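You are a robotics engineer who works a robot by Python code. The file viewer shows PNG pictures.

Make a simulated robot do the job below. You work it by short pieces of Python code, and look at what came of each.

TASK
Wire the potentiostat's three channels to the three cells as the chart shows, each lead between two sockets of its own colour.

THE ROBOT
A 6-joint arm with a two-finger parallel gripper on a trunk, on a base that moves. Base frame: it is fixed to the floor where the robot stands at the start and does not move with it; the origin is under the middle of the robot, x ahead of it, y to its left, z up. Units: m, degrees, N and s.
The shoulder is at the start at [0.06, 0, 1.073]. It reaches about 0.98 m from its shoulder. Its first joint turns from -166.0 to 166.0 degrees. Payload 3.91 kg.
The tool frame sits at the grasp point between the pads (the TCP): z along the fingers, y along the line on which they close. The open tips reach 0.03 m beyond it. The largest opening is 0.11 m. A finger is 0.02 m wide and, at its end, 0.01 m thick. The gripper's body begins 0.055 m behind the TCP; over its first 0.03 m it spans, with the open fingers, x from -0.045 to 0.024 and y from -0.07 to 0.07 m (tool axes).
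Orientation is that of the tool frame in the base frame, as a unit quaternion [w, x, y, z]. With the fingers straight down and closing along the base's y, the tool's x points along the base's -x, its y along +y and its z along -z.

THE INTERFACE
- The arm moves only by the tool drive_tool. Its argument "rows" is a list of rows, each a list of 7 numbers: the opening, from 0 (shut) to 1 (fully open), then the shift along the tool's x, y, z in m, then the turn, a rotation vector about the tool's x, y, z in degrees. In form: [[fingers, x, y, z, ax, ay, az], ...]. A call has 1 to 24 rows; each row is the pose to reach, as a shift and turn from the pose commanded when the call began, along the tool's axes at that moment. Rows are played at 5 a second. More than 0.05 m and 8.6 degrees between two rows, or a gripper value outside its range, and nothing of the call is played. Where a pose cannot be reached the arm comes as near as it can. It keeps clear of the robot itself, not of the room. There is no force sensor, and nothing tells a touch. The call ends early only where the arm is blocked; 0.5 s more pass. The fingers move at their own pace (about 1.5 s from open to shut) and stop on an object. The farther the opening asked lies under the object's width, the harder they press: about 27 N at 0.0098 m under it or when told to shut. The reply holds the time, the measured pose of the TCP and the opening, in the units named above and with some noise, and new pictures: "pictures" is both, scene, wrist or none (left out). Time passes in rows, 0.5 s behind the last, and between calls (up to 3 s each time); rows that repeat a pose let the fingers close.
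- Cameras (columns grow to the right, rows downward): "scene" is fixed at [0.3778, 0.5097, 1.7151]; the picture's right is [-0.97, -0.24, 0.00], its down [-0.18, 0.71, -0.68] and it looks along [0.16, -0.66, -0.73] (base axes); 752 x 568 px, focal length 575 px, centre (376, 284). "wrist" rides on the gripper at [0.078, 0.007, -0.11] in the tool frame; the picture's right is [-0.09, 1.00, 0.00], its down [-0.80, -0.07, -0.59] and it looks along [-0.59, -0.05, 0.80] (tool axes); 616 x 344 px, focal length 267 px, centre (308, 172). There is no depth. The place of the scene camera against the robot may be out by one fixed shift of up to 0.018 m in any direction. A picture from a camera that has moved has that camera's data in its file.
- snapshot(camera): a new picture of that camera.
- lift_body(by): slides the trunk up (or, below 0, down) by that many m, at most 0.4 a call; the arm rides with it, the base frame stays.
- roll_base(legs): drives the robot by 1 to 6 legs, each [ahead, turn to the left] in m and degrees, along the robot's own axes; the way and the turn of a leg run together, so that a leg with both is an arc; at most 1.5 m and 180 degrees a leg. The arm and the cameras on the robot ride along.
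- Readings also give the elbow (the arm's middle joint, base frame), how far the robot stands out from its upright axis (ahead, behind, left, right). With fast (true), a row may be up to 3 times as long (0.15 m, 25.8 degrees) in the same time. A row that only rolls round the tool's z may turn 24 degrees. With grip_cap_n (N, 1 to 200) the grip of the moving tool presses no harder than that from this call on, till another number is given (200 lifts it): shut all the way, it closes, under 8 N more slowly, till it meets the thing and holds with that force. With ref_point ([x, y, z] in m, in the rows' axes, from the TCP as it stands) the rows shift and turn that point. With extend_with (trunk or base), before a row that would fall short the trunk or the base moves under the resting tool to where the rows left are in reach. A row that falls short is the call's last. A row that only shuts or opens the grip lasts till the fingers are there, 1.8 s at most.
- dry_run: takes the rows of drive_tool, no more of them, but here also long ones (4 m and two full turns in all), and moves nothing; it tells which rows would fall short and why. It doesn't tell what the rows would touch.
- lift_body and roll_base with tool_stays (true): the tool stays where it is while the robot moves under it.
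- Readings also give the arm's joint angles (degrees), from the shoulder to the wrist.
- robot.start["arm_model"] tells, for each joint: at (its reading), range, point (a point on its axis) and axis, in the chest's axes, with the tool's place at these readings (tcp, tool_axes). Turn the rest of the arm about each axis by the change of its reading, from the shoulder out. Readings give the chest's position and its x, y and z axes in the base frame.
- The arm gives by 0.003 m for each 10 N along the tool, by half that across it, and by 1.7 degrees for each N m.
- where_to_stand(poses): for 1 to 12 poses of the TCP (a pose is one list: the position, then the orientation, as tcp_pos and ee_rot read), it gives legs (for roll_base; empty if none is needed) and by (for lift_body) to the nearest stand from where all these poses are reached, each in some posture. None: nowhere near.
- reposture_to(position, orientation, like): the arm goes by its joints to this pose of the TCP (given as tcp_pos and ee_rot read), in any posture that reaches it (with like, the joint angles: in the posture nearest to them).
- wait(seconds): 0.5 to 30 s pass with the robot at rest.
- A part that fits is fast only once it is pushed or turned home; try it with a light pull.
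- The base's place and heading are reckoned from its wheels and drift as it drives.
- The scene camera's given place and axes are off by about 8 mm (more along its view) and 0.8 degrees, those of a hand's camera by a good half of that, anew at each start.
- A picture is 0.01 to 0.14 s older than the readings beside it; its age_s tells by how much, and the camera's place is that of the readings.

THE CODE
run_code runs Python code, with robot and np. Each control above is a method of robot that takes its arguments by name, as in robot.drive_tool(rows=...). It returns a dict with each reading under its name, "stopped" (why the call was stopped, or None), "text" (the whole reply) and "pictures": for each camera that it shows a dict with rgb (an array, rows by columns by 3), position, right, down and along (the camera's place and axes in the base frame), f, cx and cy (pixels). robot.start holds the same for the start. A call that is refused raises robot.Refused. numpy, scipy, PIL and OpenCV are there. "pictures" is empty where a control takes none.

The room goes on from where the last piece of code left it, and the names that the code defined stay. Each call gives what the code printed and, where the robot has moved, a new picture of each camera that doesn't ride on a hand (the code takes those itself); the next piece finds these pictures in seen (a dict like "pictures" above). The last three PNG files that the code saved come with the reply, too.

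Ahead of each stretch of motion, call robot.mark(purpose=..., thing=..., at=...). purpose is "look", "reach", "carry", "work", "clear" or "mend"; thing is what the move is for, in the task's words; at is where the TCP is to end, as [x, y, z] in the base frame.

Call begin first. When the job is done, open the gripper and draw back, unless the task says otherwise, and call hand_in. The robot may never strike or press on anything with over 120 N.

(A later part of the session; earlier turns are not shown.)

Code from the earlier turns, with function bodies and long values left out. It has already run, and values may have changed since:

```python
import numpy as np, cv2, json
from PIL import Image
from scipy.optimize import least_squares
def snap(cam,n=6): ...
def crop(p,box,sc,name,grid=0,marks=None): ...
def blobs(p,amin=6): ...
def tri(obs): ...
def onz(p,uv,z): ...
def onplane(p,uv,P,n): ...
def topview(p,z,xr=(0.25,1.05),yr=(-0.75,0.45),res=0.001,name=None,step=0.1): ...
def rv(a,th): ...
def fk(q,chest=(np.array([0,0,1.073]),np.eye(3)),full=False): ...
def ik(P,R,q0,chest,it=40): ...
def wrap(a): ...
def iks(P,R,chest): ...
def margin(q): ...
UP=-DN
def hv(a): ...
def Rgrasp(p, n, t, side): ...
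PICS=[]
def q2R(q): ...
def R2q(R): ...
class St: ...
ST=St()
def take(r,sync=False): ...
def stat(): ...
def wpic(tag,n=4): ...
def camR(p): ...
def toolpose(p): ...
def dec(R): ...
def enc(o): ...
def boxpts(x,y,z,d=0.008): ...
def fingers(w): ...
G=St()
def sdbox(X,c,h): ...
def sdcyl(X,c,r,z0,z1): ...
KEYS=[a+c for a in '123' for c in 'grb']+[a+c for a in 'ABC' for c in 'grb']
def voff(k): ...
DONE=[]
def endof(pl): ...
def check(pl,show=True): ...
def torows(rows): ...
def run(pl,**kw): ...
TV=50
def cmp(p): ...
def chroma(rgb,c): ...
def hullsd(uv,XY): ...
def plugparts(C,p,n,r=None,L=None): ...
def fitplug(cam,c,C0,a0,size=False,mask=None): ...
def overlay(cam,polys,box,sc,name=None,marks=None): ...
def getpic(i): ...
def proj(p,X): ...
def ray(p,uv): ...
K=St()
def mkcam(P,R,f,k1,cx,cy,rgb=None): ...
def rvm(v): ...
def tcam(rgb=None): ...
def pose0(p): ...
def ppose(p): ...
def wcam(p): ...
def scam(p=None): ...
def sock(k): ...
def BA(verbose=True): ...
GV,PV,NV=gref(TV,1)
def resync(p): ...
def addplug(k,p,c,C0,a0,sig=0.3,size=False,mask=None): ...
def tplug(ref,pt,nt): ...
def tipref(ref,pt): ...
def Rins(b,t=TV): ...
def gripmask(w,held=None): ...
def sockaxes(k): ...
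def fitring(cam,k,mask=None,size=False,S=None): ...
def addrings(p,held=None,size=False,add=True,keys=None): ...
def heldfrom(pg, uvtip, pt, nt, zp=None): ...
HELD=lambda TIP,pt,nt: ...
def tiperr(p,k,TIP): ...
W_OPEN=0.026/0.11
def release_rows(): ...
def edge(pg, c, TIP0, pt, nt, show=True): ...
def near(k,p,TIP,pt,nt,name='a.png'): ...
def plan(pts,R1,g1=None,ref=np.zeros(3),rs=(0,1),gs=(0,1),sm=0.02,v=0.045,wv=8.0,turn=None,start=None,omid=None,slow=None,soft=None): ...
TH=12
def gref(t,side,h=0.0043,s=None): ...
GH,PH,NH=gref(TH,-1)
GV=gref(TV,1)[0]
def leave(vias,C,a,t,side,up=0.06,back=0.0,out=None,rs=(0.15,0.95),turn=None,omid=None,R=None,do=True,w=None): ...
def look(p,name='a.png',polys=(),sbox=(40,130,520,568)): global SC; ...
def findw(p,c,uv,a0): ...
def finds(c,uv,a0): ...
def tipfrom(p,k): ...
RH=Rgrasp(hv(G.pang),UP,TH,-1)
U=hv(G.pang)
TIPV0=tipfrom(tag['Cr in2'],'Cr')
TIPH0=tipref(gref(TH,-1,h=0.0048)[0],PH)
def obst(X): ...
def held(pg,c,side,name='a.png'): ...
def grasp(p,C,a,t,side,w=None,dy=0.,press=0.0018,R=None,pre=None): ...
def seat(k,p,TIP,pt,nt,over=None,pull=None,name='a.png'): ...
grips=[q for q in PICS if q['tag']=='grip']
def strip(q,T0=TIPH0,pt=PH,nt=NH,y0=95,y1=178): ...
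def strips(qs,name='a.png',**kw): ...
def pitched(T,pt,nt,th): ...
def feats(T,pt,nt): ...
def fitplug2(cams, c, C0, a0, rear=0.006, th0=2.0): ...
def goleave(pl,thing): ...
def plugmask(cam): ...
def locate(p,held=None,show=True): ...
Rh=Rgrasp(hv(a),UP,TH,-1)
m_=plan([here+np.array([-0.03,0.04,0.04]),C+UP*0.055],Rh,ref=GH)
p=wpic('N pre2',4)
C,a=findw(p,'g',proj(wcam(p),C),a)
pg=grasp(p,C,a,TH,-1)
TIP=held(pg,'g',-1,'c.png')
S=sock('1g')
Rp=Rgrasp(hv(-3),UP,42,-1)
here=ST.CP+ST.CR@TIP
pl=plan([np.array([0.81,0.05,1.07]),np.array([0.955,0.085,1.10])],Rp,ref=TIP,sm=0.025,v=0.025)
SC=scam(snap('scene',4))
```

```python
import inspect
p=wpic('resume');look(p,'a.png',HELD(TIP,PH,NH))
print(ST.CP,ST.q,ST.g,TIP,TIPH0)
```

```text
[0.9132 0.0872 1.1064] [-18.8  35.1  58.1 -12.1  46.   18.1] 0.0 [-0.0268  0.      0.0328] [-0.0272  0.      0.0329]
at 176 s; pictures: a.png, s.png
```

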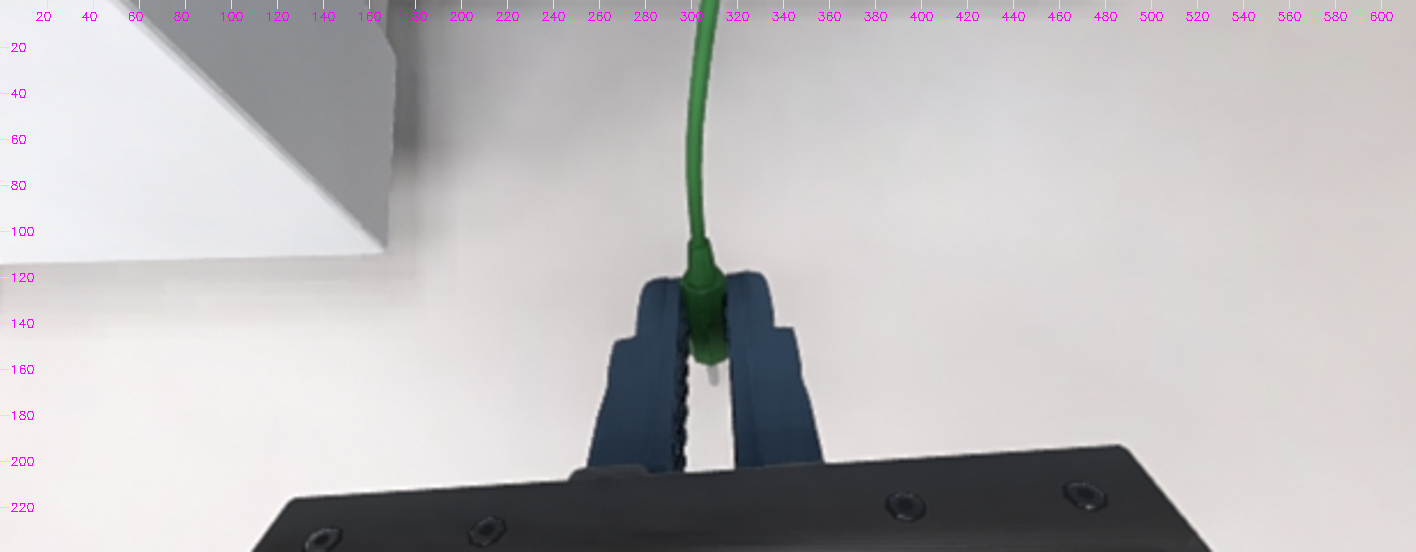

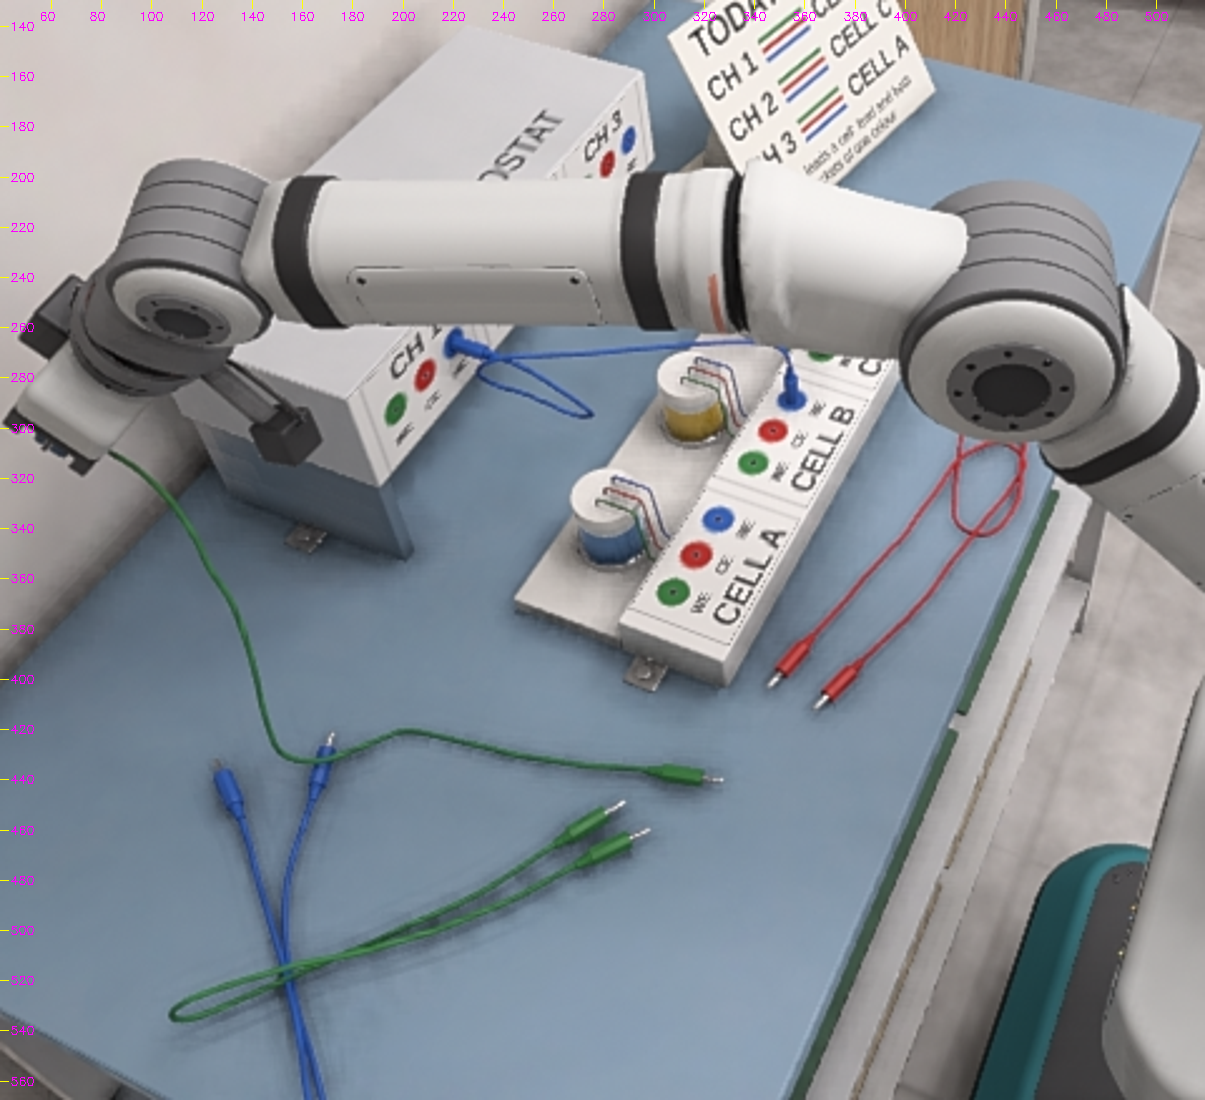

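```python
S=sock('1g');print(S,U,ST.CP+ST.CR@TIP)
pl=plan([np.array([0.81,0.05,1.06]),S-U*0.045+UP*0.035,S-U*0.03,S-U*0.005],RH,ref=TIP,rs=(0.05,0.8),sm=0.015,slow=0.008);check(pl)
for r in pl['rows']: print(np.round(r[0]+r[1]@TIP,3))
```

```text
[ 0.8184 -0.0489  0.9847] [ 0.9846 -0.175   0.    ] [0.955 0.085 1.1  ]
rows 9 turn 0 margin 51 err 0.0000 min|j6| 44 dq [4, 5, 7, 3, 6, 3] qend [-7, 28, 78, -2, 63, 9] close: {'f:pot': 22}
[0.936 0.08  1.095]
[0.896 0.071 1.084]
[0.855 0.061 1.072]
[0.815 0.048 1.06 ]
[0.795 0.013 1.044]
[ 0.781 -0.024  1.026]
[ 0.786 -0.043  0.996]
[ 0.804 -0.046  0.986]
[ 0.814 -0.048  0.985]
at 176 s; pictures: none, as the robot has not moved
```

```python
robot.mark(purpose='carry',thing='green lead plug to CH 1 WE socket',at=pl['rows'][-1][0].tolist())
run(pl);p=wpic('pre 1g');near('1g',p,TIP,PH,NH)
```

```text
t 178.1 P [ 0.7819 -0.0432  1.012 ] dP mm [ 0.9 -1.   0.8] dR [ 0.04  0.01 -0.18] w 0.01 q [-6.9 27.8 77.2 -1.9 63.2  8.8] chest z 0.9353 stopped None
no rings
tip-socket mm: along row -0.67, across 0.89, off face 3.77
at 178 s; pictures: scene, a.png
```

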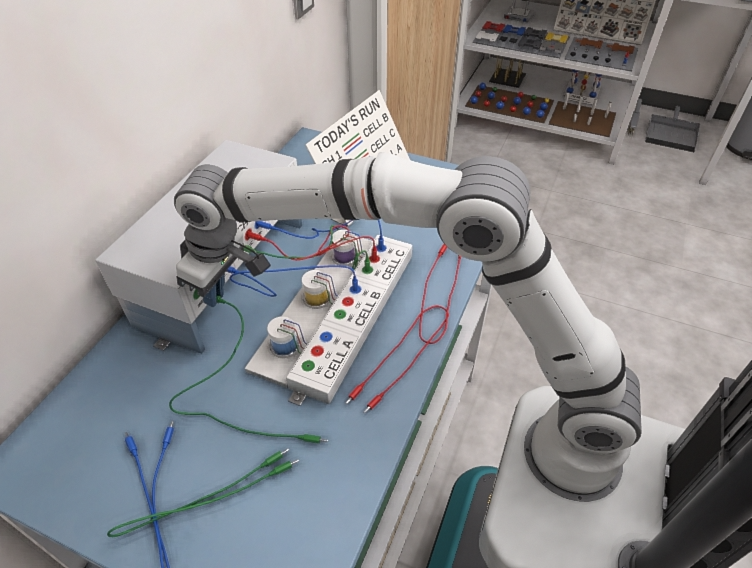

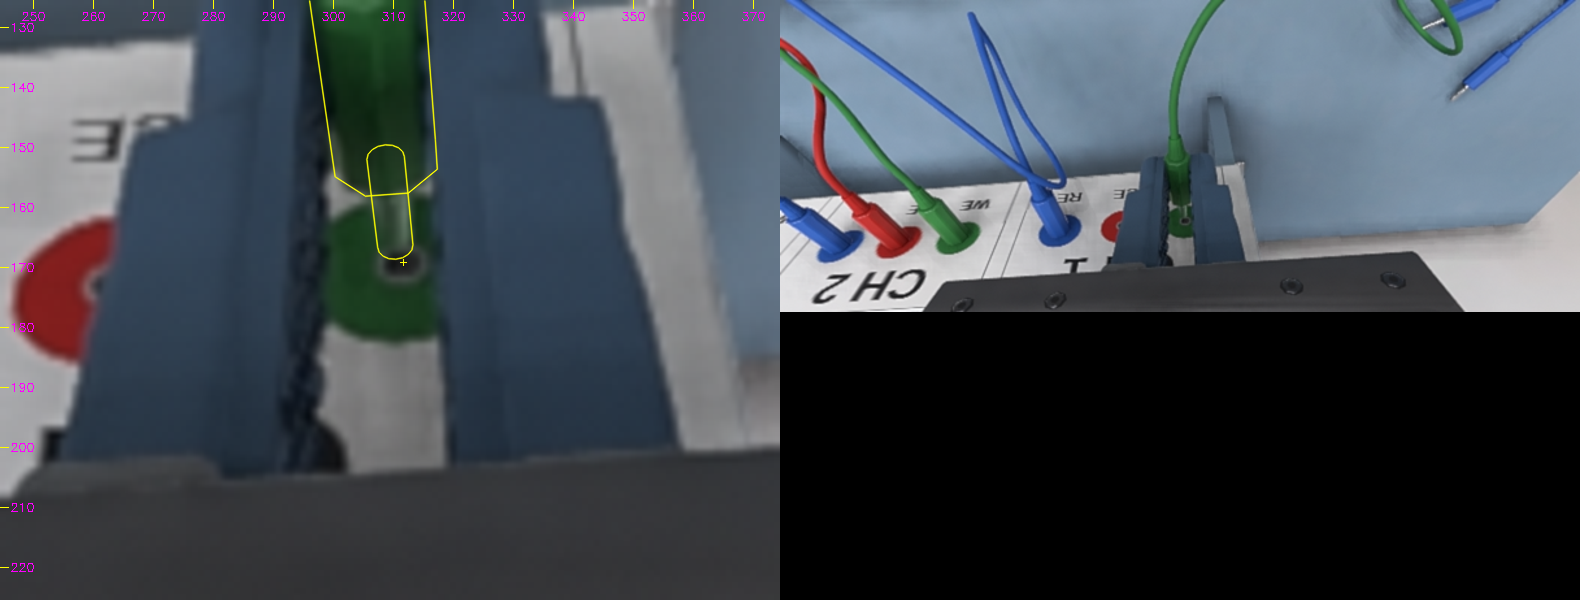

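```python
cam=wcam(p);m=gripmask(p['w'],HELD(TIP,PH,NH))&plugmask(cam)
for k in KEYS:
    f=fitring(cam,k,m)
    if f: print(k,{a:np.round(b,2) for a,b in f.items() if a in('q','gain','x','frac','uv')})
im=np.clip(p['rgb'],0,255).astype(np.uint8).copy();im[~m]//=3
Image.fromarray(im).crop((0,80,400,240)).resize((1600,640),Image.BICUBIC).save('a.png')
```

```text
at 178 s; pictures: a.png
```

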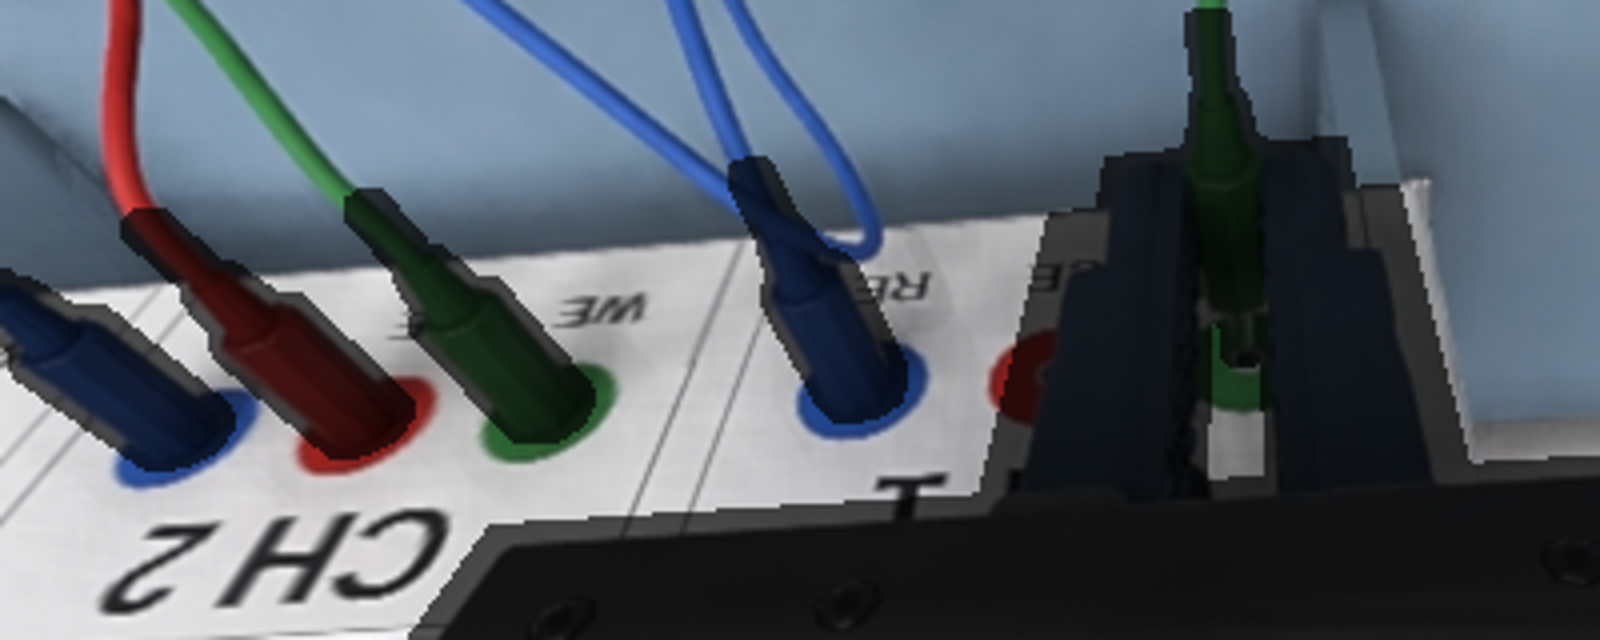

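```python
src=inspect.getsource(fitring).replace('if frac<0.3: return None','if frac<0.13: return None')
exec(src)
cam=wcam(p)
for k in KEYS:
    f=fitring(cam,k,m)
    if f: print(k,{a:np.round(b,2) for a,b in f.items() if a in('q','gain','x','frac','uv')})
def locate(p,held=None,show=True):
    m0=gripmask(p['w'],held)
    for it in range(3):
        cam=wcam(p);m=m0&plugmask(cam);fs=[]
        for k in KEYS:
            f=fitring(cam,k,m)
            if f and f['q']>0.92 and f['gain']>0.08 and np.abs(f['x'][:2]).max()<8 and (f['frac']>0.33 or (k in DONE and f['frac']>0.16)): fs.append(f)
        if not fs: print('no rings');return []
        X=np.array([sock(f['k']) for f in fs]);U_=np.array([f['uv'] for f in fs]);sg=np.array([0.15 if f['frac']>0.9 and f['q']>0.97 else 0.3 if f['q']>0.97 and f['frac']>0.45 else 0.5 for f in fs])
        def res(x):
            K.d[p['i']]=x/1e3;return np.r_[((proj(wcam(p),X)-U_)/sg[:,None]).ravel(),x[:3]/1.0,x[3:]/1.2]
        o=least_squares(res,K.d.get(p['i'],np.zeros(6))*1e3,loss='soft_l1',f_scale=1.5);res(o.x)
        if it>0 and np.median(np.abs([f['x'][:2] for f in fs]))<0.5: break
    if show: print(p['tag'],'d',np.round(o.x,1),{f['k']:np.round(e,1).tolist() for f,e in zip(fs,proj(wcam(p),X)-U_)})
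    return fs
near('1g',p,TIP,PH,NH)
```

```text
1g {'uv': array([311.31, 169.54]), 'x': array([-0.3 ,  0.35]), 'q': np.float64(0.99), 'frac': np.float64(0.23), 'gain': np.float64(0.17)}
1b {'uv': array([215.13, 176.68]), 'x': array([0.15, 0.58]), 'q': np.float64(0.99), 'frac': np.float64(0.27), 'gain': np.float64(0.25)}
2g {'uv': array([136.81, 182.18]), 'x': array([0.18, 0.47]), 'q': np.float64(0.98), 'frac': np.float64(0.29), 'gain': np.float64(0.19)}
2r {'uv': array([ 91.27, 185.45]), 'x': array([0.32, 0.47]), 'q': np.float64(0.98), 'frac': np.float64(0.28), 'gain': np.float64(0.38)}
2b {'uv': array([ 46.46, 188.7 ]), 'x': array([0.44, 0.51]), 'q': np.float64(0.99), 'frac': np.float64(0.27), 'gain': np.float64(0.24)}
pre 1g d [-0.3  0.1 -0.2 -0.   0.  -0. ] {'1b': [-0.0, -0.1], '2g': [0.1, 0.0], '2r': [-0.0, 0.0], '2b': [-0.0, -0.0]}
tip-socket mm: along row -0.63, across 0.65, off face 4.07
at 178 s; pictures: a.png
```

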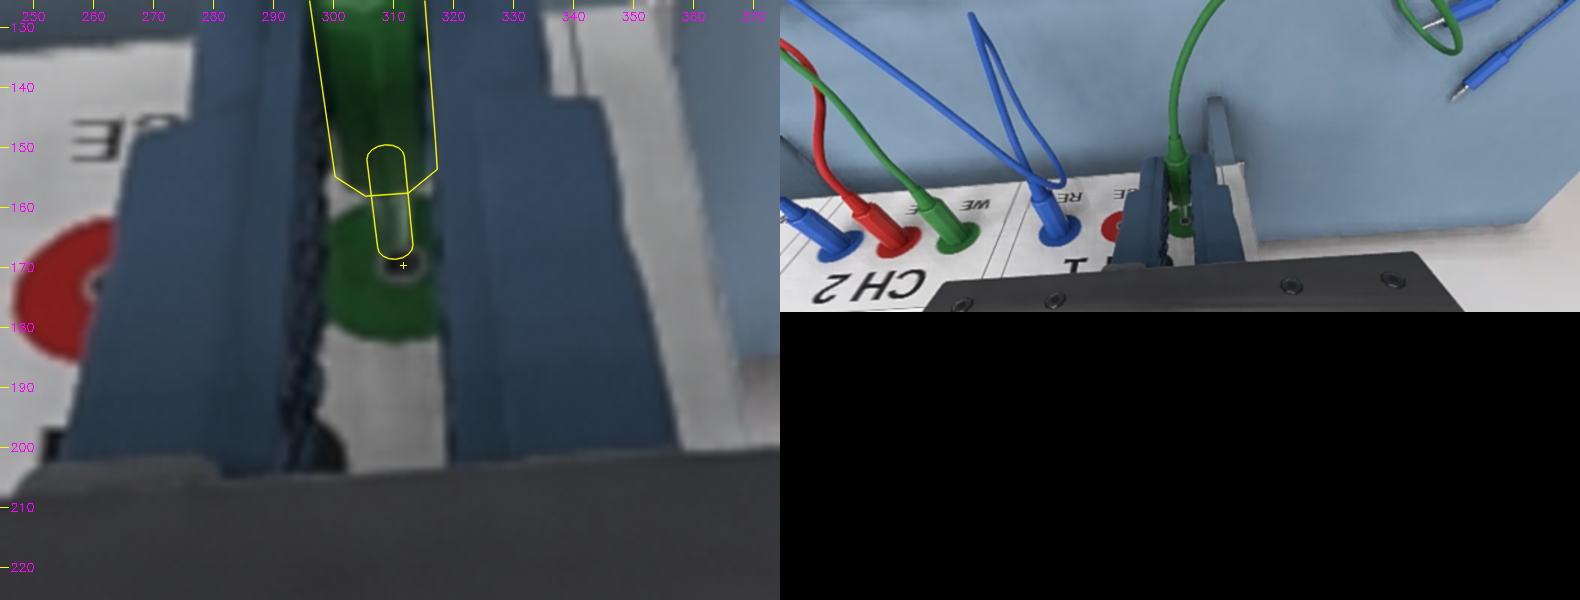

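```python
seat('1g',p,TIP,PH,NH)
SC=scam(snap('scene',8))
C,a=finds('g',(311,438),168)
crop(SC,(150,330,400,500),5,'s.png',20)
```

```text
t 179.9 P [ 0.7998 -0.0455  1.0103] dP mm [-3.7  0.6 -0.9] dR [ 0.1   0.58 -0.3 ] w 0.01 q [-6.7 31.1 71.9 -1.9 65.8  8.7] chest z 0.9357 stopped None
tip-socket mm: along row 0.05, across 0.13, off face -13.32
t 180.6 P [ 0.7993 -0.0455  1.0099] dP mm [ 1.5 -0.4 -1.3] dR [-0.09 -0.21 -0.2 ] w 0.01 q [-6.7 30.2 73.4 -2.  64.2  8.7] chest z 0.9362 stopped None
tip-socket mm: along row 0.06, across 0.01, off face -13.30
SEATED
scene [0.5819 0.1007 0.8554] 184.8 0.954
at 181 s; pictures: scene, a.png, s.png
```

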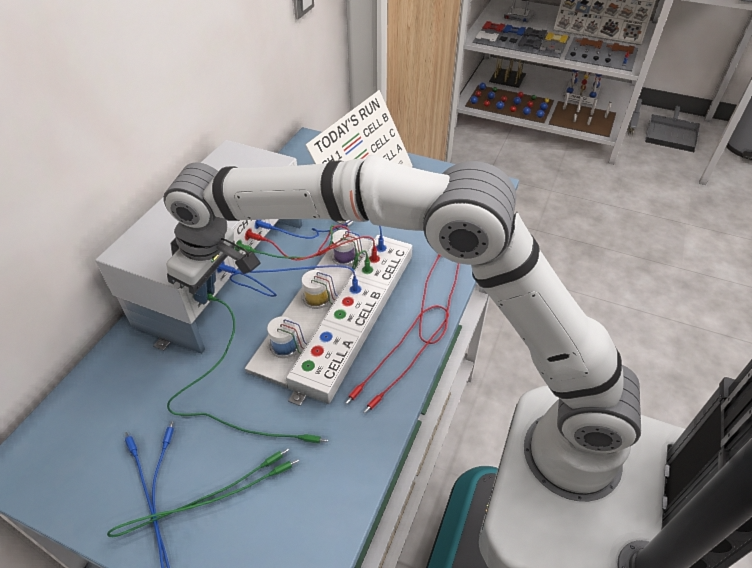

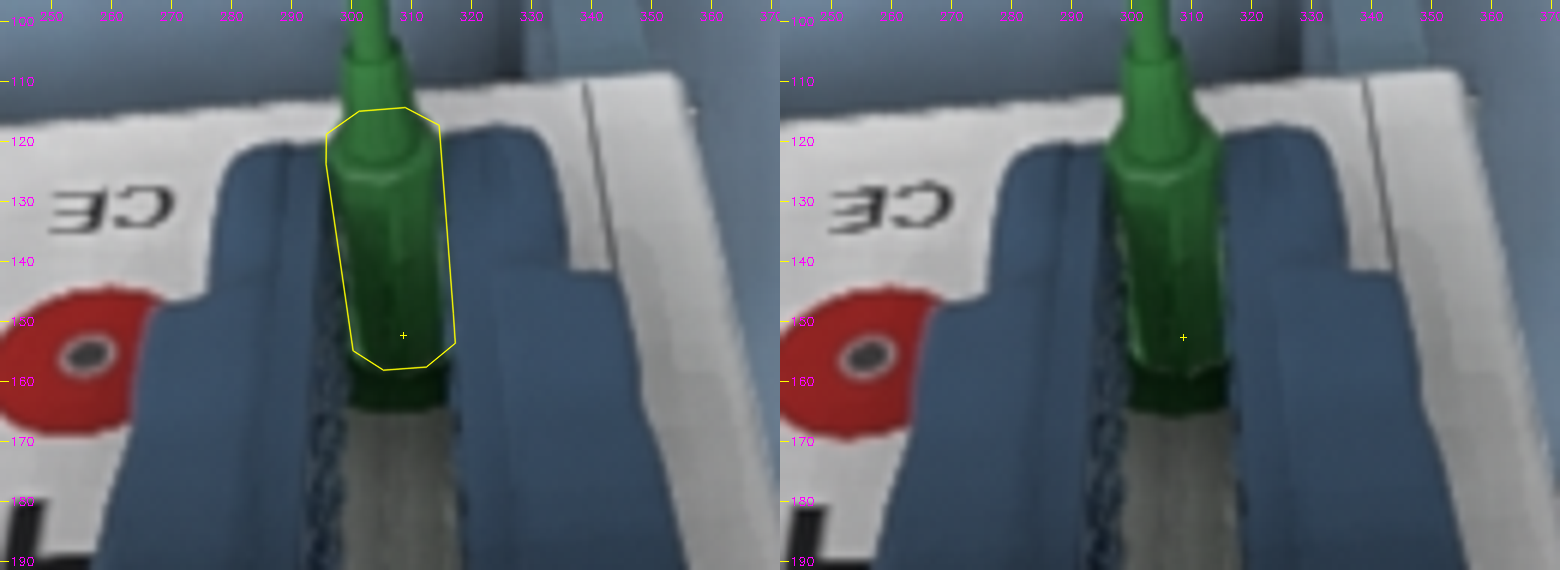

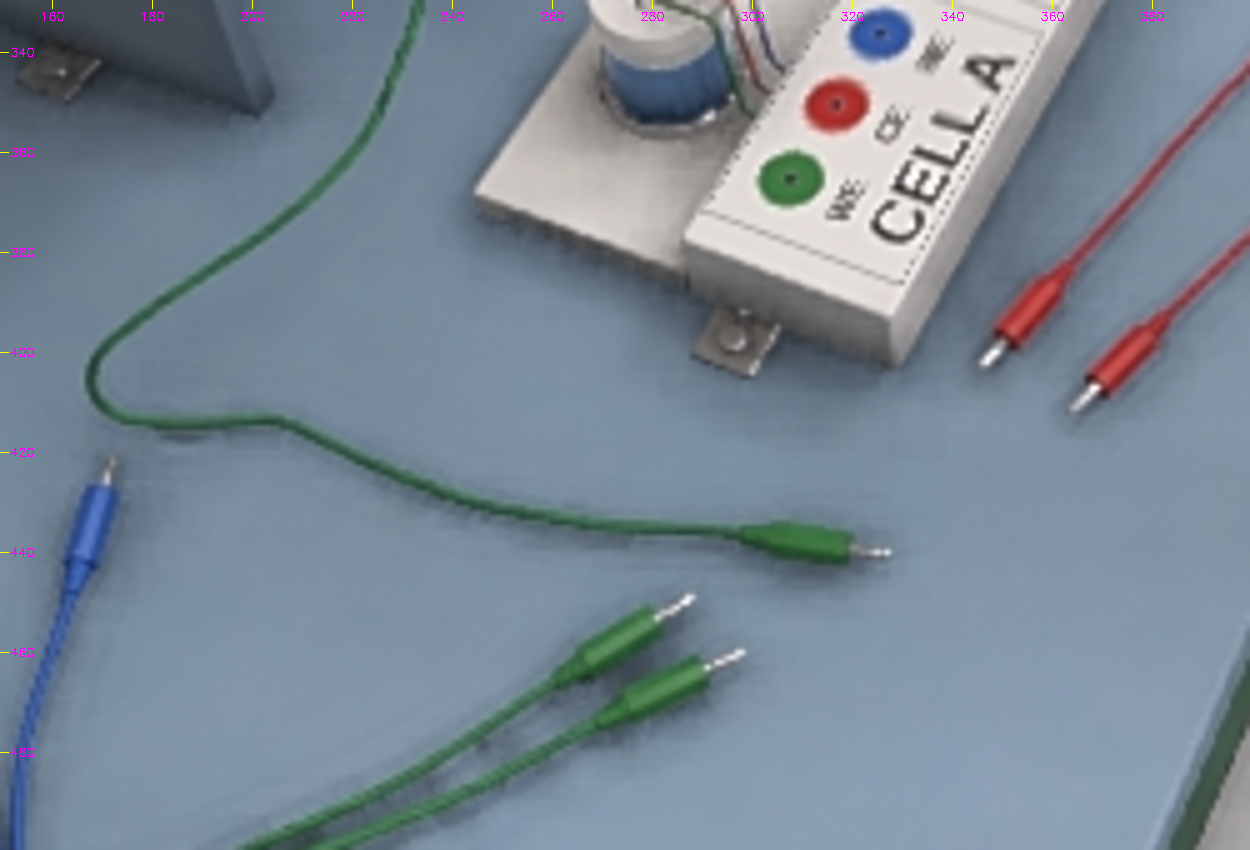

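```python
print(GV,PV,NV,TIPV0,GH,PH,NH,TIPH0,W_OPEN)
print([j['range'] for j in robot.start['arm_model']['joints']] if 'joints' in robot.start['arm_model'] else robot.start['arm_model'])
for t in (50,45,40,35,30):
    R=Rgrasp(hv(a),UP,t,1);ref=gref(t,1)[0]
    q,e=ik(C-R@ref,R,ST.q,ST.chest);print(t,np.round(q),e,margin(q))
```

```text
[-0.0043  0.      0.0295] [0.6428 0.     0.766 ] [ 0.766   0.     -0.6428] [0.0126 0.     0.0494] [-0.0012  0.      0.0279] [-0.9781  0.      0.2079] [-0.2079  0.     -0.9781] [-0.0272  0.      0.0329] 0.23636363636363636
{'at': [76.39, 4.53, 0.0, 85.0, 0.0, 90.47, -76.39], 'range': [[-164.0, 164.0], [-84.0, 118.0], [0.0, 0.0], [2.0, 147.0], [-164.0, 164.0], [-115.0, 115.0], [-172.0, 172.0]], 'point': [[0.06, 0.0, -0.1598], [0.06, 0.0, 0.0002], [0.0623, -0.0092, 0.1198], [0.0763, -0.0673, 0.3959], [0.1041, -0.1821, 0.4347], [0.1633, -0.4266, 0.4368], [0.1633, -0.4266, 0.3668]], 'axis': [[0.0, 0.0, -1.0], [0.9719, 0.2353, 0.0], [0.0, 0.0, 0.0], [0.9719, 0.2353, 0.0], [0.2353, -0.9719, 0.0082], [0.9719, 0.2353, -0.0001], [-0.0001, 0.0, -1.0]], 'slides': [False, False, False, False, False, False, False], 'tcp': [0.1633, -0.4266, 0.2318], 'tool_axes': [[-1.0, 0.0, 0.0001], [0.0, 1.0, 0.0], [-0.0001, 0.0, -1.0]]}
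50 [-21.  43.  84.   6. 103.   6.] 1.0828405286172514e-06 12.484477644626224
45 [-21.  40.  87.   5.  97.   6.] 4.108919784240684e-07 17.55755318163108
40 [-21.  37.  90.   5.  92.   6.] 1.2994918020962735e-07 22.744284462544385
35 [-22.  34.  94.   5.  87.   6.] 2.8381643819709306e-08 28.04151437020606
30 [-22.  31.  97.   4.  82.   6.] 1.7127502614330404e-08 33.44779780553348
at 181 s; pictures: none, as the robot has not moved
```

```python
C1,a1=finds('g',(273,458),-150);C2,a2=finds('g',(282,468),-150)
pl=leave([np.array([0.68,0.05,1.0])],C,a,TV,1,up=0.05,back=0.02,out=UP*0.05-U*0.02,w=0.022)
for r in pl['rows']: print(np.round(r[0],3),round(r[2],3))
```

```text
scene [0.6294 0.1467 0.8554] -130.9 0.943
scene [0.6104 0.1579 0.8554] -137.5 0.946
rows 11 turn 0 margin 2 err 0.0000 min|j6| 66 dq [2, 3, 3, 2, 8, 1] qend [-21, 42, 77, 6, 110, 7] close: {'f:pot': 12, 'f:plugs': 10}
[ 0.791 -0.044  1.029] 0.236
[ 0.774 -0.036  1.053] 0.236
[ 0.75  -0.014  1.053] 0.236
[0.731 0.006 1.046] 0.236
[0.714 0.024 1.04 ] 0.231
[0.698 0.041 1.032] 0.225
[0.683 0.055 1.019] 0.219
[0.67  0.067 0.998] 0.213
[0.654 0.08  0.974] 0.206
[0.634 0.096 0.943] 0.2
[0.622 0.104 0.928] 0.2
at 181 s; pictures: none, as the robot has not moved
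```

```python
pl=leave([np.array([0.68,0.05,0.98])],C,a,TV,1,up=0.04,back=0.015,out=UP*0.05-U*0.02,w=0.022,rs=(0.15,1.0))
assert pl['m']>3
p=goleave(pl,'green lead second plug')
C,a=findw(p,'g',proj(wcam(p),C),a)
look(p,'a.png',plugparts(C,hv(a),UP)[:1])
```

```text
rows 11 turn 0 margin 6 err 0.0000 min|j6| 66 dq [2, 3, 3, 2, 7, 1] qend [-21, 42, 79, 6, 109, 6] close: {'f:pot': 12, 'f:plugs': 10}
t 182.1 P [ 0.7518 -0.0133  1.0445] dP mm [ 0.6  1.7 -2.6] dR [ 0.13 -0.12 -0.07] w 0.0257 q [-9.8 26.6 73.3 -2.3 76.   9.6] chest z 0.9362 stopped None
t 184.2 P [0.6167 0.1053 0.9161] dP mm [ 0.   1.7 -1.6] dR [0.12 0.11 0.03] w 0.0226 q [-21.   42.4  78.6   6.  108.9   6.5] chest z 0.9359 stopped None
wrist [0.5805 0.1004 0.8554] 184.5 0.969
at 184 s; pictures: scene, a.png, s.png
```

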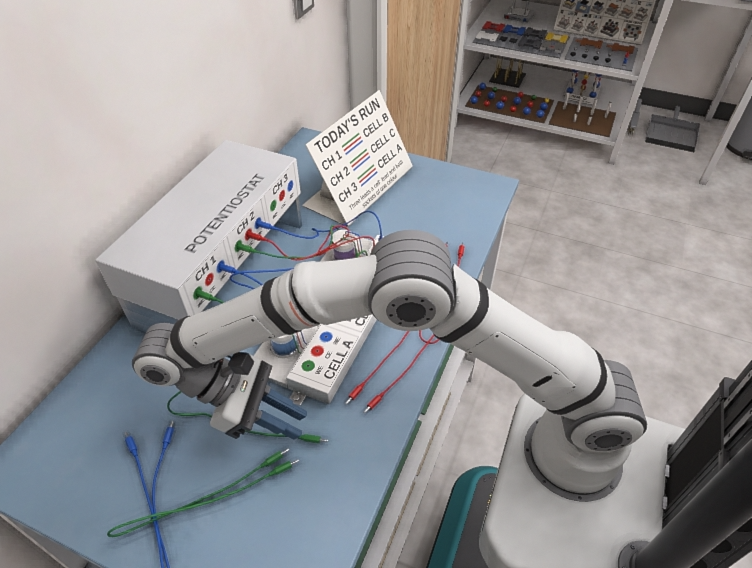

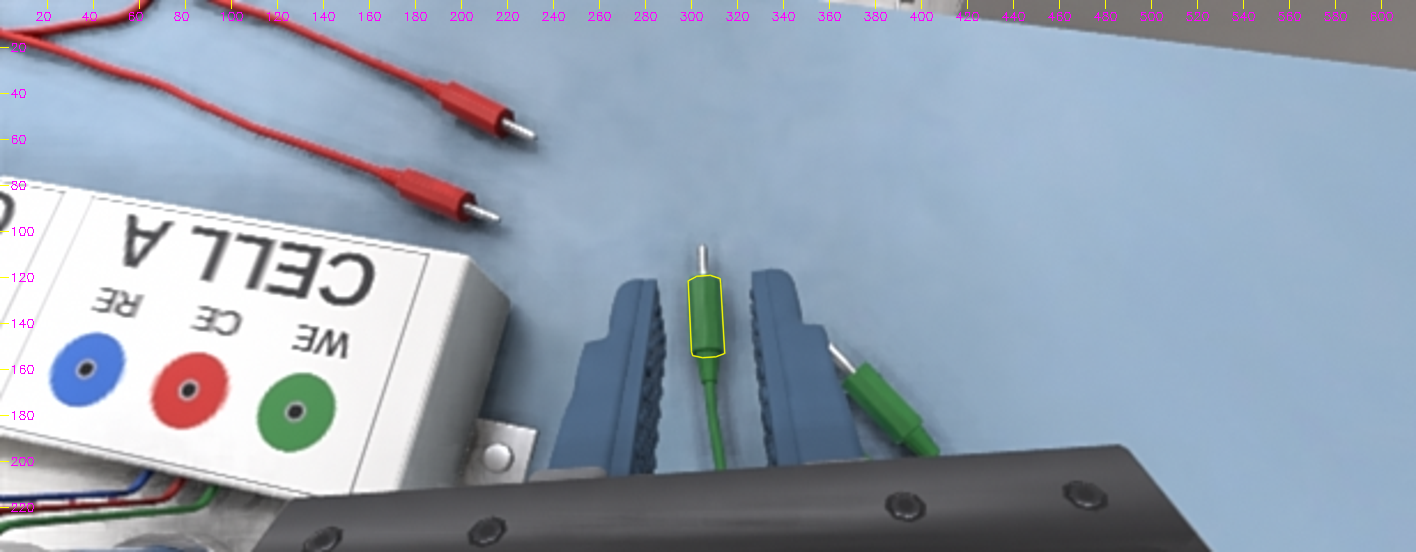

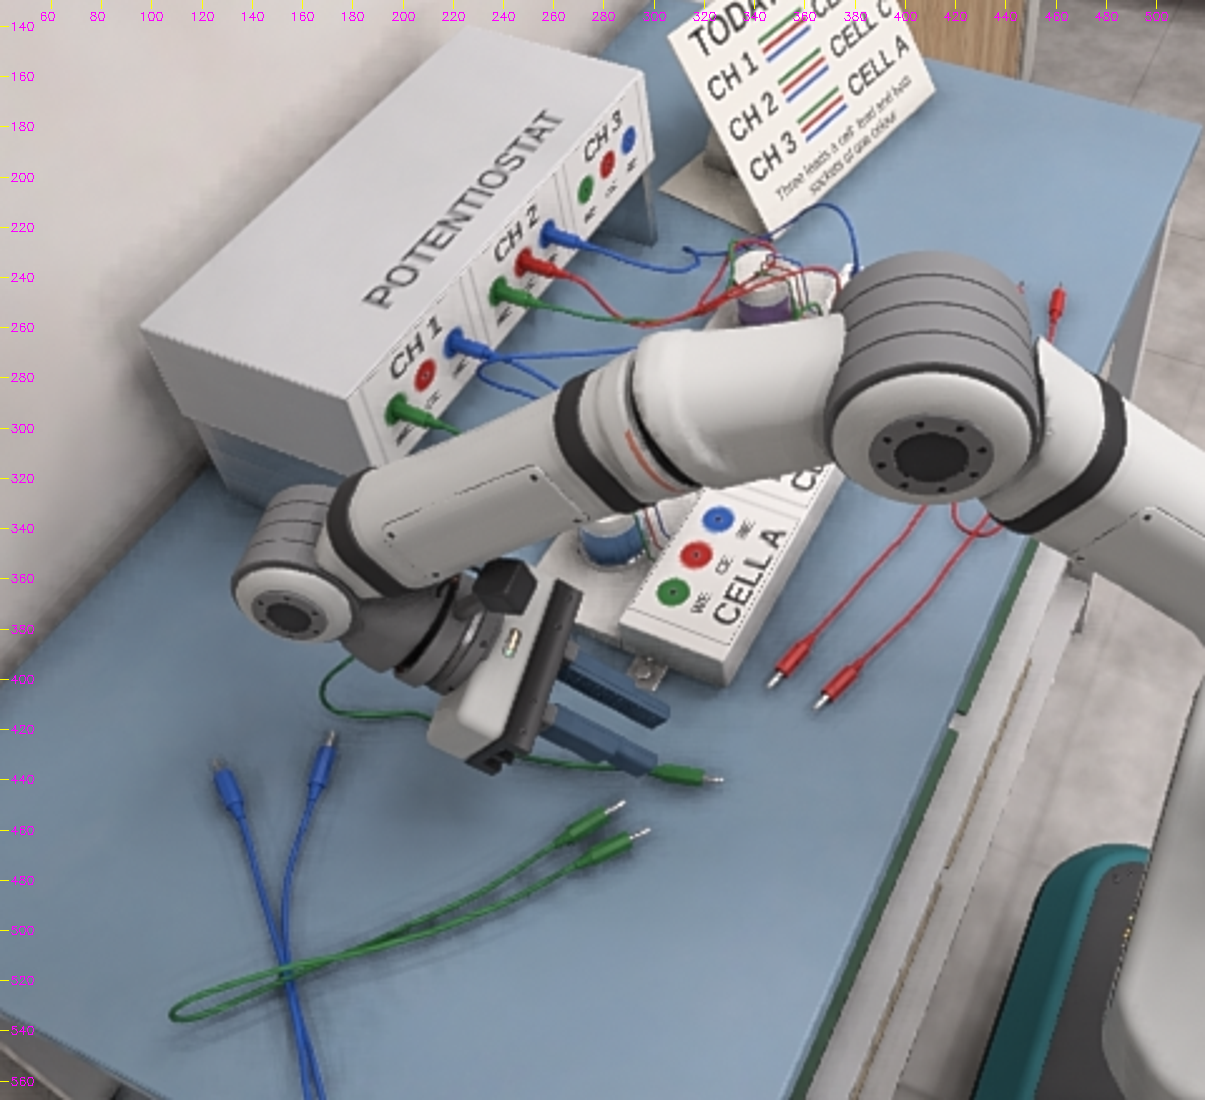

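```python
pg=grasp(p,C,a,TV,1)
TIP=held(pg,'g',1)
strips([PICS[4],grips[0],pg],'b.png',T0=TIPV0,pt=PV,nt=NV,y0=95,y1=185)
```

```text
rows 1 turn 0 margin 11 err 0.0000 min|j6| 104 dq [0, 1, 5, 0, 5, 0] qend [-21, 41, 84, 6, 104, 6] close: {'f:table': 20}
rows 3 turn 0 margin 11 err 0.0000 min|j6| 102 dq [0, 1, 0, 0, 1, 0] qend [-21, 43, 85, 6, 102, 6] close: {'f:table': 0}
t 186.0 P [0.6022 0.1006 0.876 ] dP mm [ 1.7  0.5 -0.5] dR [-0.08  0.36 -0.25] w 0.0099 q [-20.8  43.1  84.1   5.9 102.8   6.1] chest z 0.9359 stopped None
corner height over table mm -0.2
axial shift mm 1.9 w 0.0099
at 186 s; pictures: scene, a.png, b.png
```

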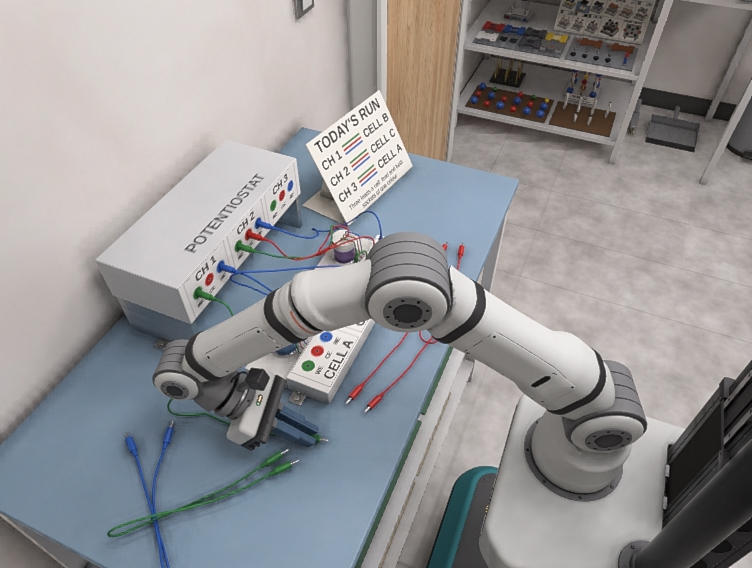

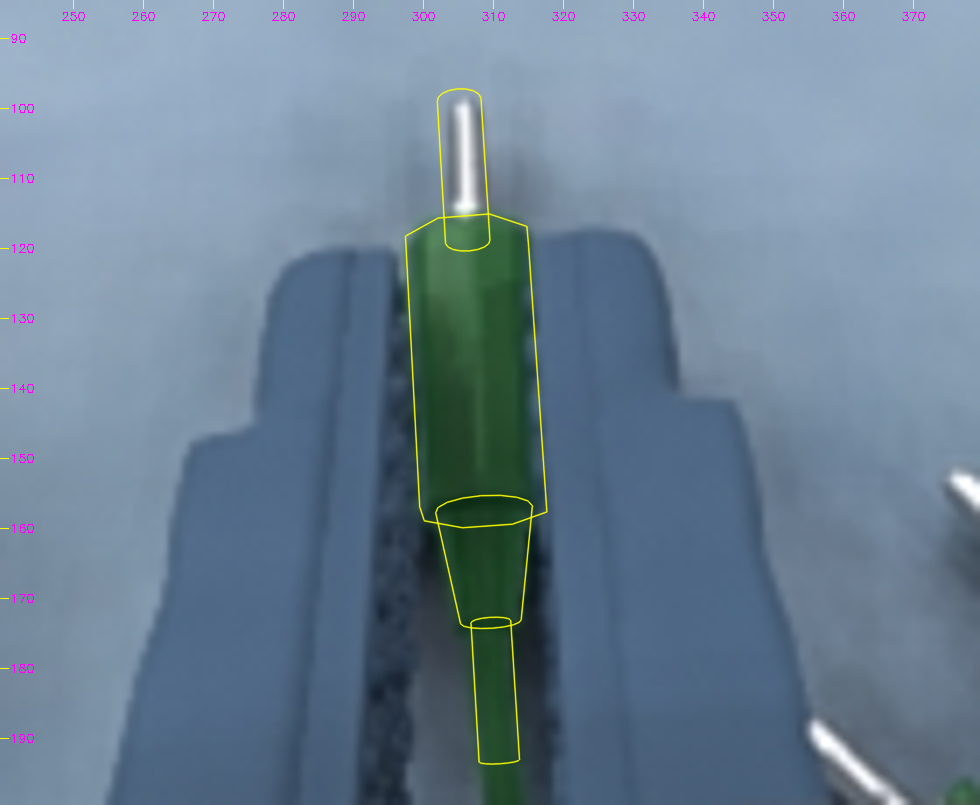

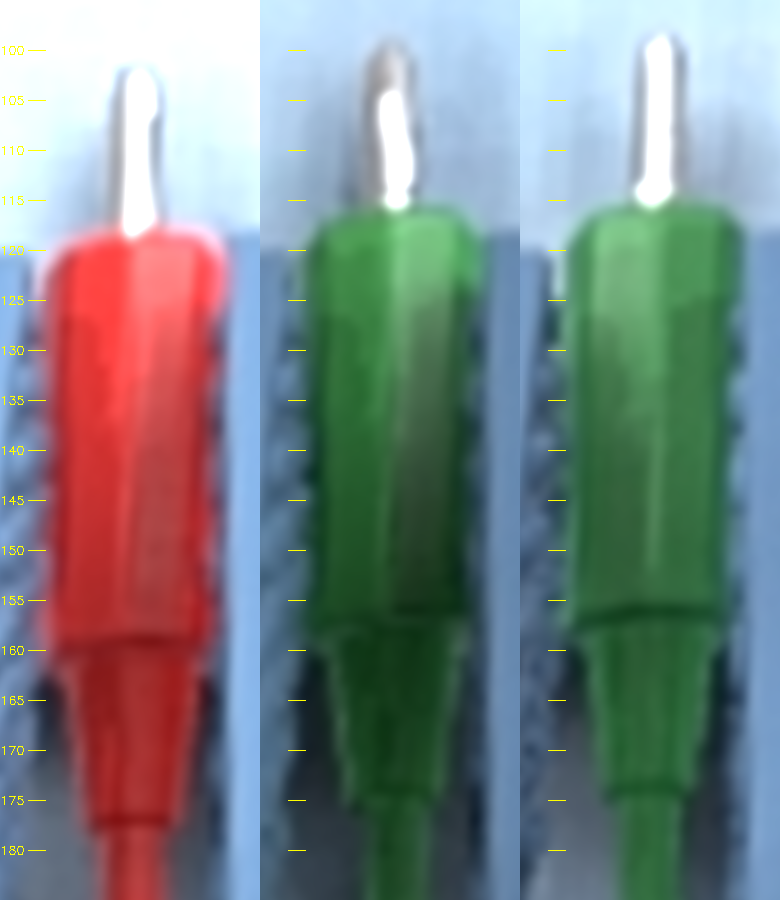

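```python
S=sock('Bg');here=ST.CP+ST.CR@TIP;print(S,here)
for db in (0,10,15,20,-10,-20,-30):
    pl=plan([here+UP*0.06+hv(0)*0.01,np.array([0.63,0.03,1.04]),np.array([0.66,-0.09,1.09]),S+UP*0.13+hv(G.ang)*0.02,S+UP*0.045,S+UP*0.005],Rins(G.ang+db),ref=TIP,rs=(0.03,0.7),sm=0.02,slow=0.008,soft=0.015);print(db,end=' ');check(pl)
```

```text
[ 0.5998 -0.1369  0.8851] [0.5528 0.0963 0.8544]
0 rows 19 turn 0 margin 9 err 0.0000 min|j6| 6 dq [4, 5, 9, 13, 13, 13] qend [9, -1, 138, 53, 6, -59] close: {'f:table': 18, 'f:panel': 23}
10 rows 18 turn 0 margin 10 err 0.0000 min|j6| 15 dq [5, 5, 10, 13, 11, 14] qend [14, 0, 137, 68, 15, -85] close: {'f:table': 19, 'f:panel': 23}
15 rows 18 turn 0 margin 11 err 0.0000 min|j6| 20 dq [5, 5, 10, 12, 10, 15] qend [16, 0, 136, 68, 20, -91] close: {'f:table': 19, 'f:panel': 23}
20 rows 18 turn 0 margin 11 err 0.0000 min|j6| 25 dq [6, 5, 10, 12, 9, 16] qend [18, 1, 135, 67, 25, -95] close: {'f:table': 19, 'f:panel': 23}
-10 rows 19 turn 0 margin 9 err 0.0000 min|j6| 6 dq [4, 5, 9, 13, 12, 13] qend [4, -1, 138, -50, 6, 55] close: {'f:table': 18, 'f:panel': 23}
-20 rows 19 turn 0 margin 10 err 0.0000 min|j6| 15 dq [3, 5, 10, 13, 12, 14] qend [-1, -1, 137, -68, 15, 84] close: {'f:table': 18, 'f:panel': 23}
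-30 rows 19 turn 0 margin 10 err 0.0000 min|j6| 24 dq [3, 4, 11, 10, 11, 12] qend [-5, 1, 135, -67, 24, 95] close: {'f:table': 19, 'f:panel': 23}
at 186 s; pictures: none, as the robot has not moved
```

```python
pl=plan([here+UP*0.06+hv(0)*0.01,np.array([0.63,0.03,1.04]),np.array([0.66,-0.09,1.09]),S+UP*0.13+hv(G.ang)*0.02,S+UP*0.045,S+UP*0.005],Rins(G.ang+12),ref=TIP,rs=(0.03,0.7),sm=0.02,slow=0.008,soft=0.015);check(pl)
robot.mark(purpose='carry',thing='green lead second plug to CELL B WE socket',at=pl['rows'][-1][0].tolist())
run(pl);p=wpic('pre Bg');near('Bg',p,TIP,PV,NV)
```

```text
rows 18 turn 0 margin 11 err 0.0000 min|j6| 17 dq [5, 5, 10, 13, 10, 14] qend [15, 0, 136, 68, 17, -87] close: {'f:table': 19, 'f:panel': 23}
t 190.2 P [ 0.5797 -0.1365  0.9371] dP mm [ 2.   1.1 -0.8] dR [-0.05  0.12 -0.05] w 0.0098 q [ 14.4  -0.2 136.2  67.   17.2 -85.9] chest z 0.9359 stopped None
pre Bg d [-0.4  0.3 -0.2 -0.4  0.1  0. ] {'Ag': [0.1, -0.0], 'Ar': [0.0, -0.0], 'Ab': [-0.0, 0.0], 'Bg': [0.0, -0.1], 'Br': [0.0, 0.0], 'Bb': [0.1, 0.0], 'Cg': [0.1, 0.1], 'Cr': [-0.2, -0.0]}
tip-socket mm: along row 1.04, across 0.34, off face 4.45
at 190 s; pictures: scene, a.png
```

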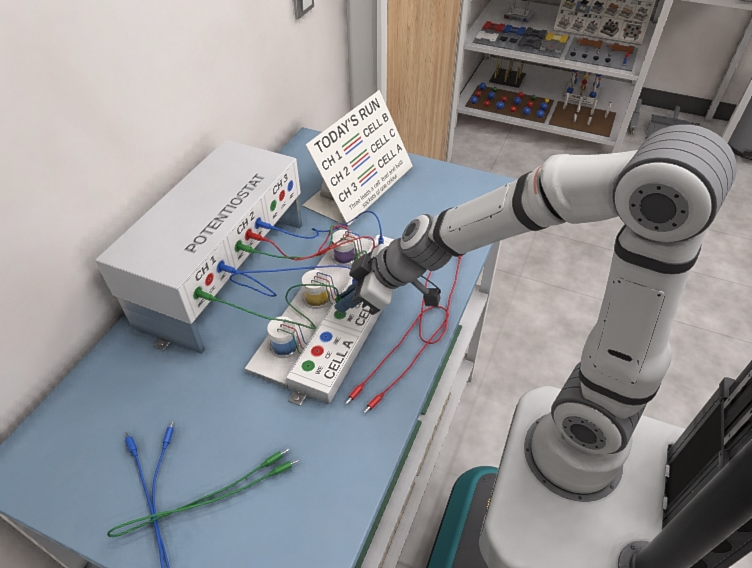

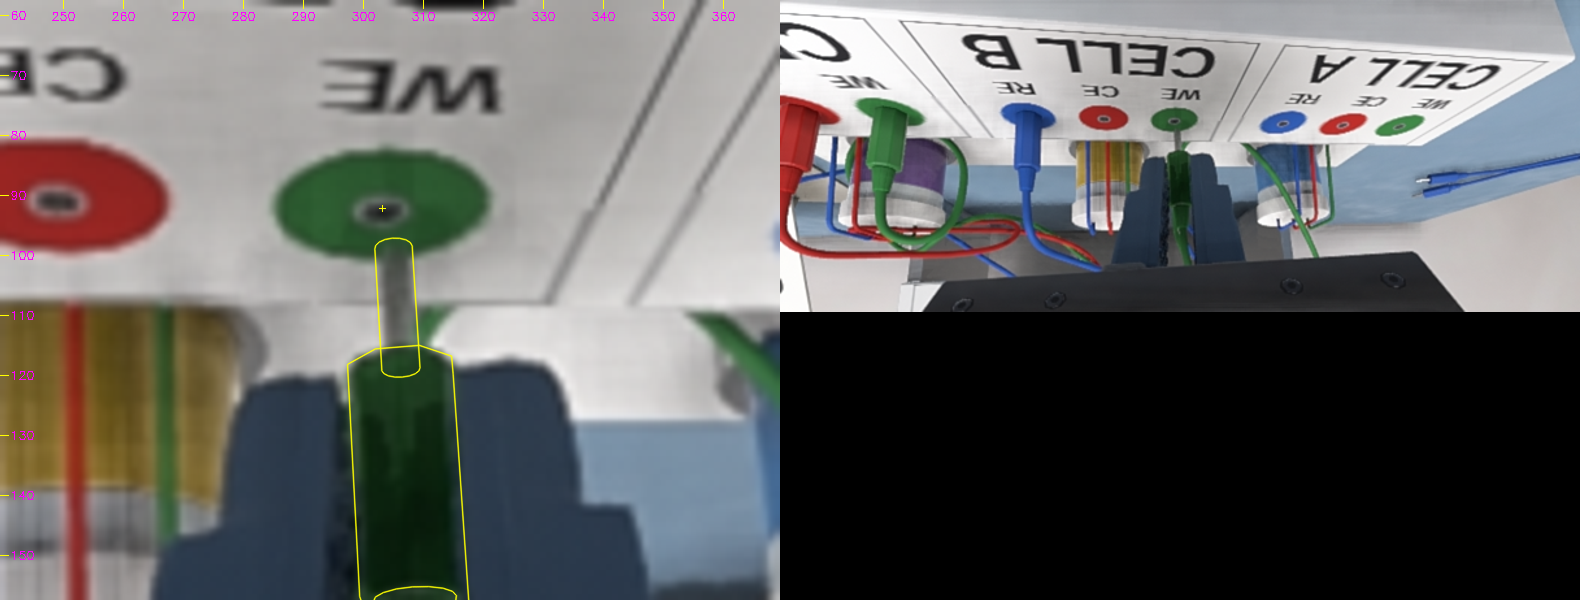

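```python
seat('Bg',p,TIP,PV,NV)
SC=scam(snap('scene',8))
crop(SC,(160,200,500,430),4.2,'s.png',20)
```

```text
t 191.9 P [ 0.577  -0.1365  0.9194] dP mm [-0.8  1.1  4.9] dR [-0.11 -0.6  -0.19] w 0.0098 q [  14.7    1.9  138.1   82.3   16.2 -101.9] chest z 0.9359 stopped None
tip-socket mm: along row -0.03, across 0.17, off face -13.82
t 192.6 P [ 0.5775 -0.1367  0.9197] dP mm [-0.3  0.9 -1.2] dR [-0.01  0.23 -0.15] w 0.0098 q [ 14.7   1.8 137.6  77.9  16.4 -97.4] chest z 0.9356 stopped None
tip-socket mm: along row -0.01, across 0.15, off face -13.87
SEATED
at 193 s; pictures: scene, a.png, s.png
```

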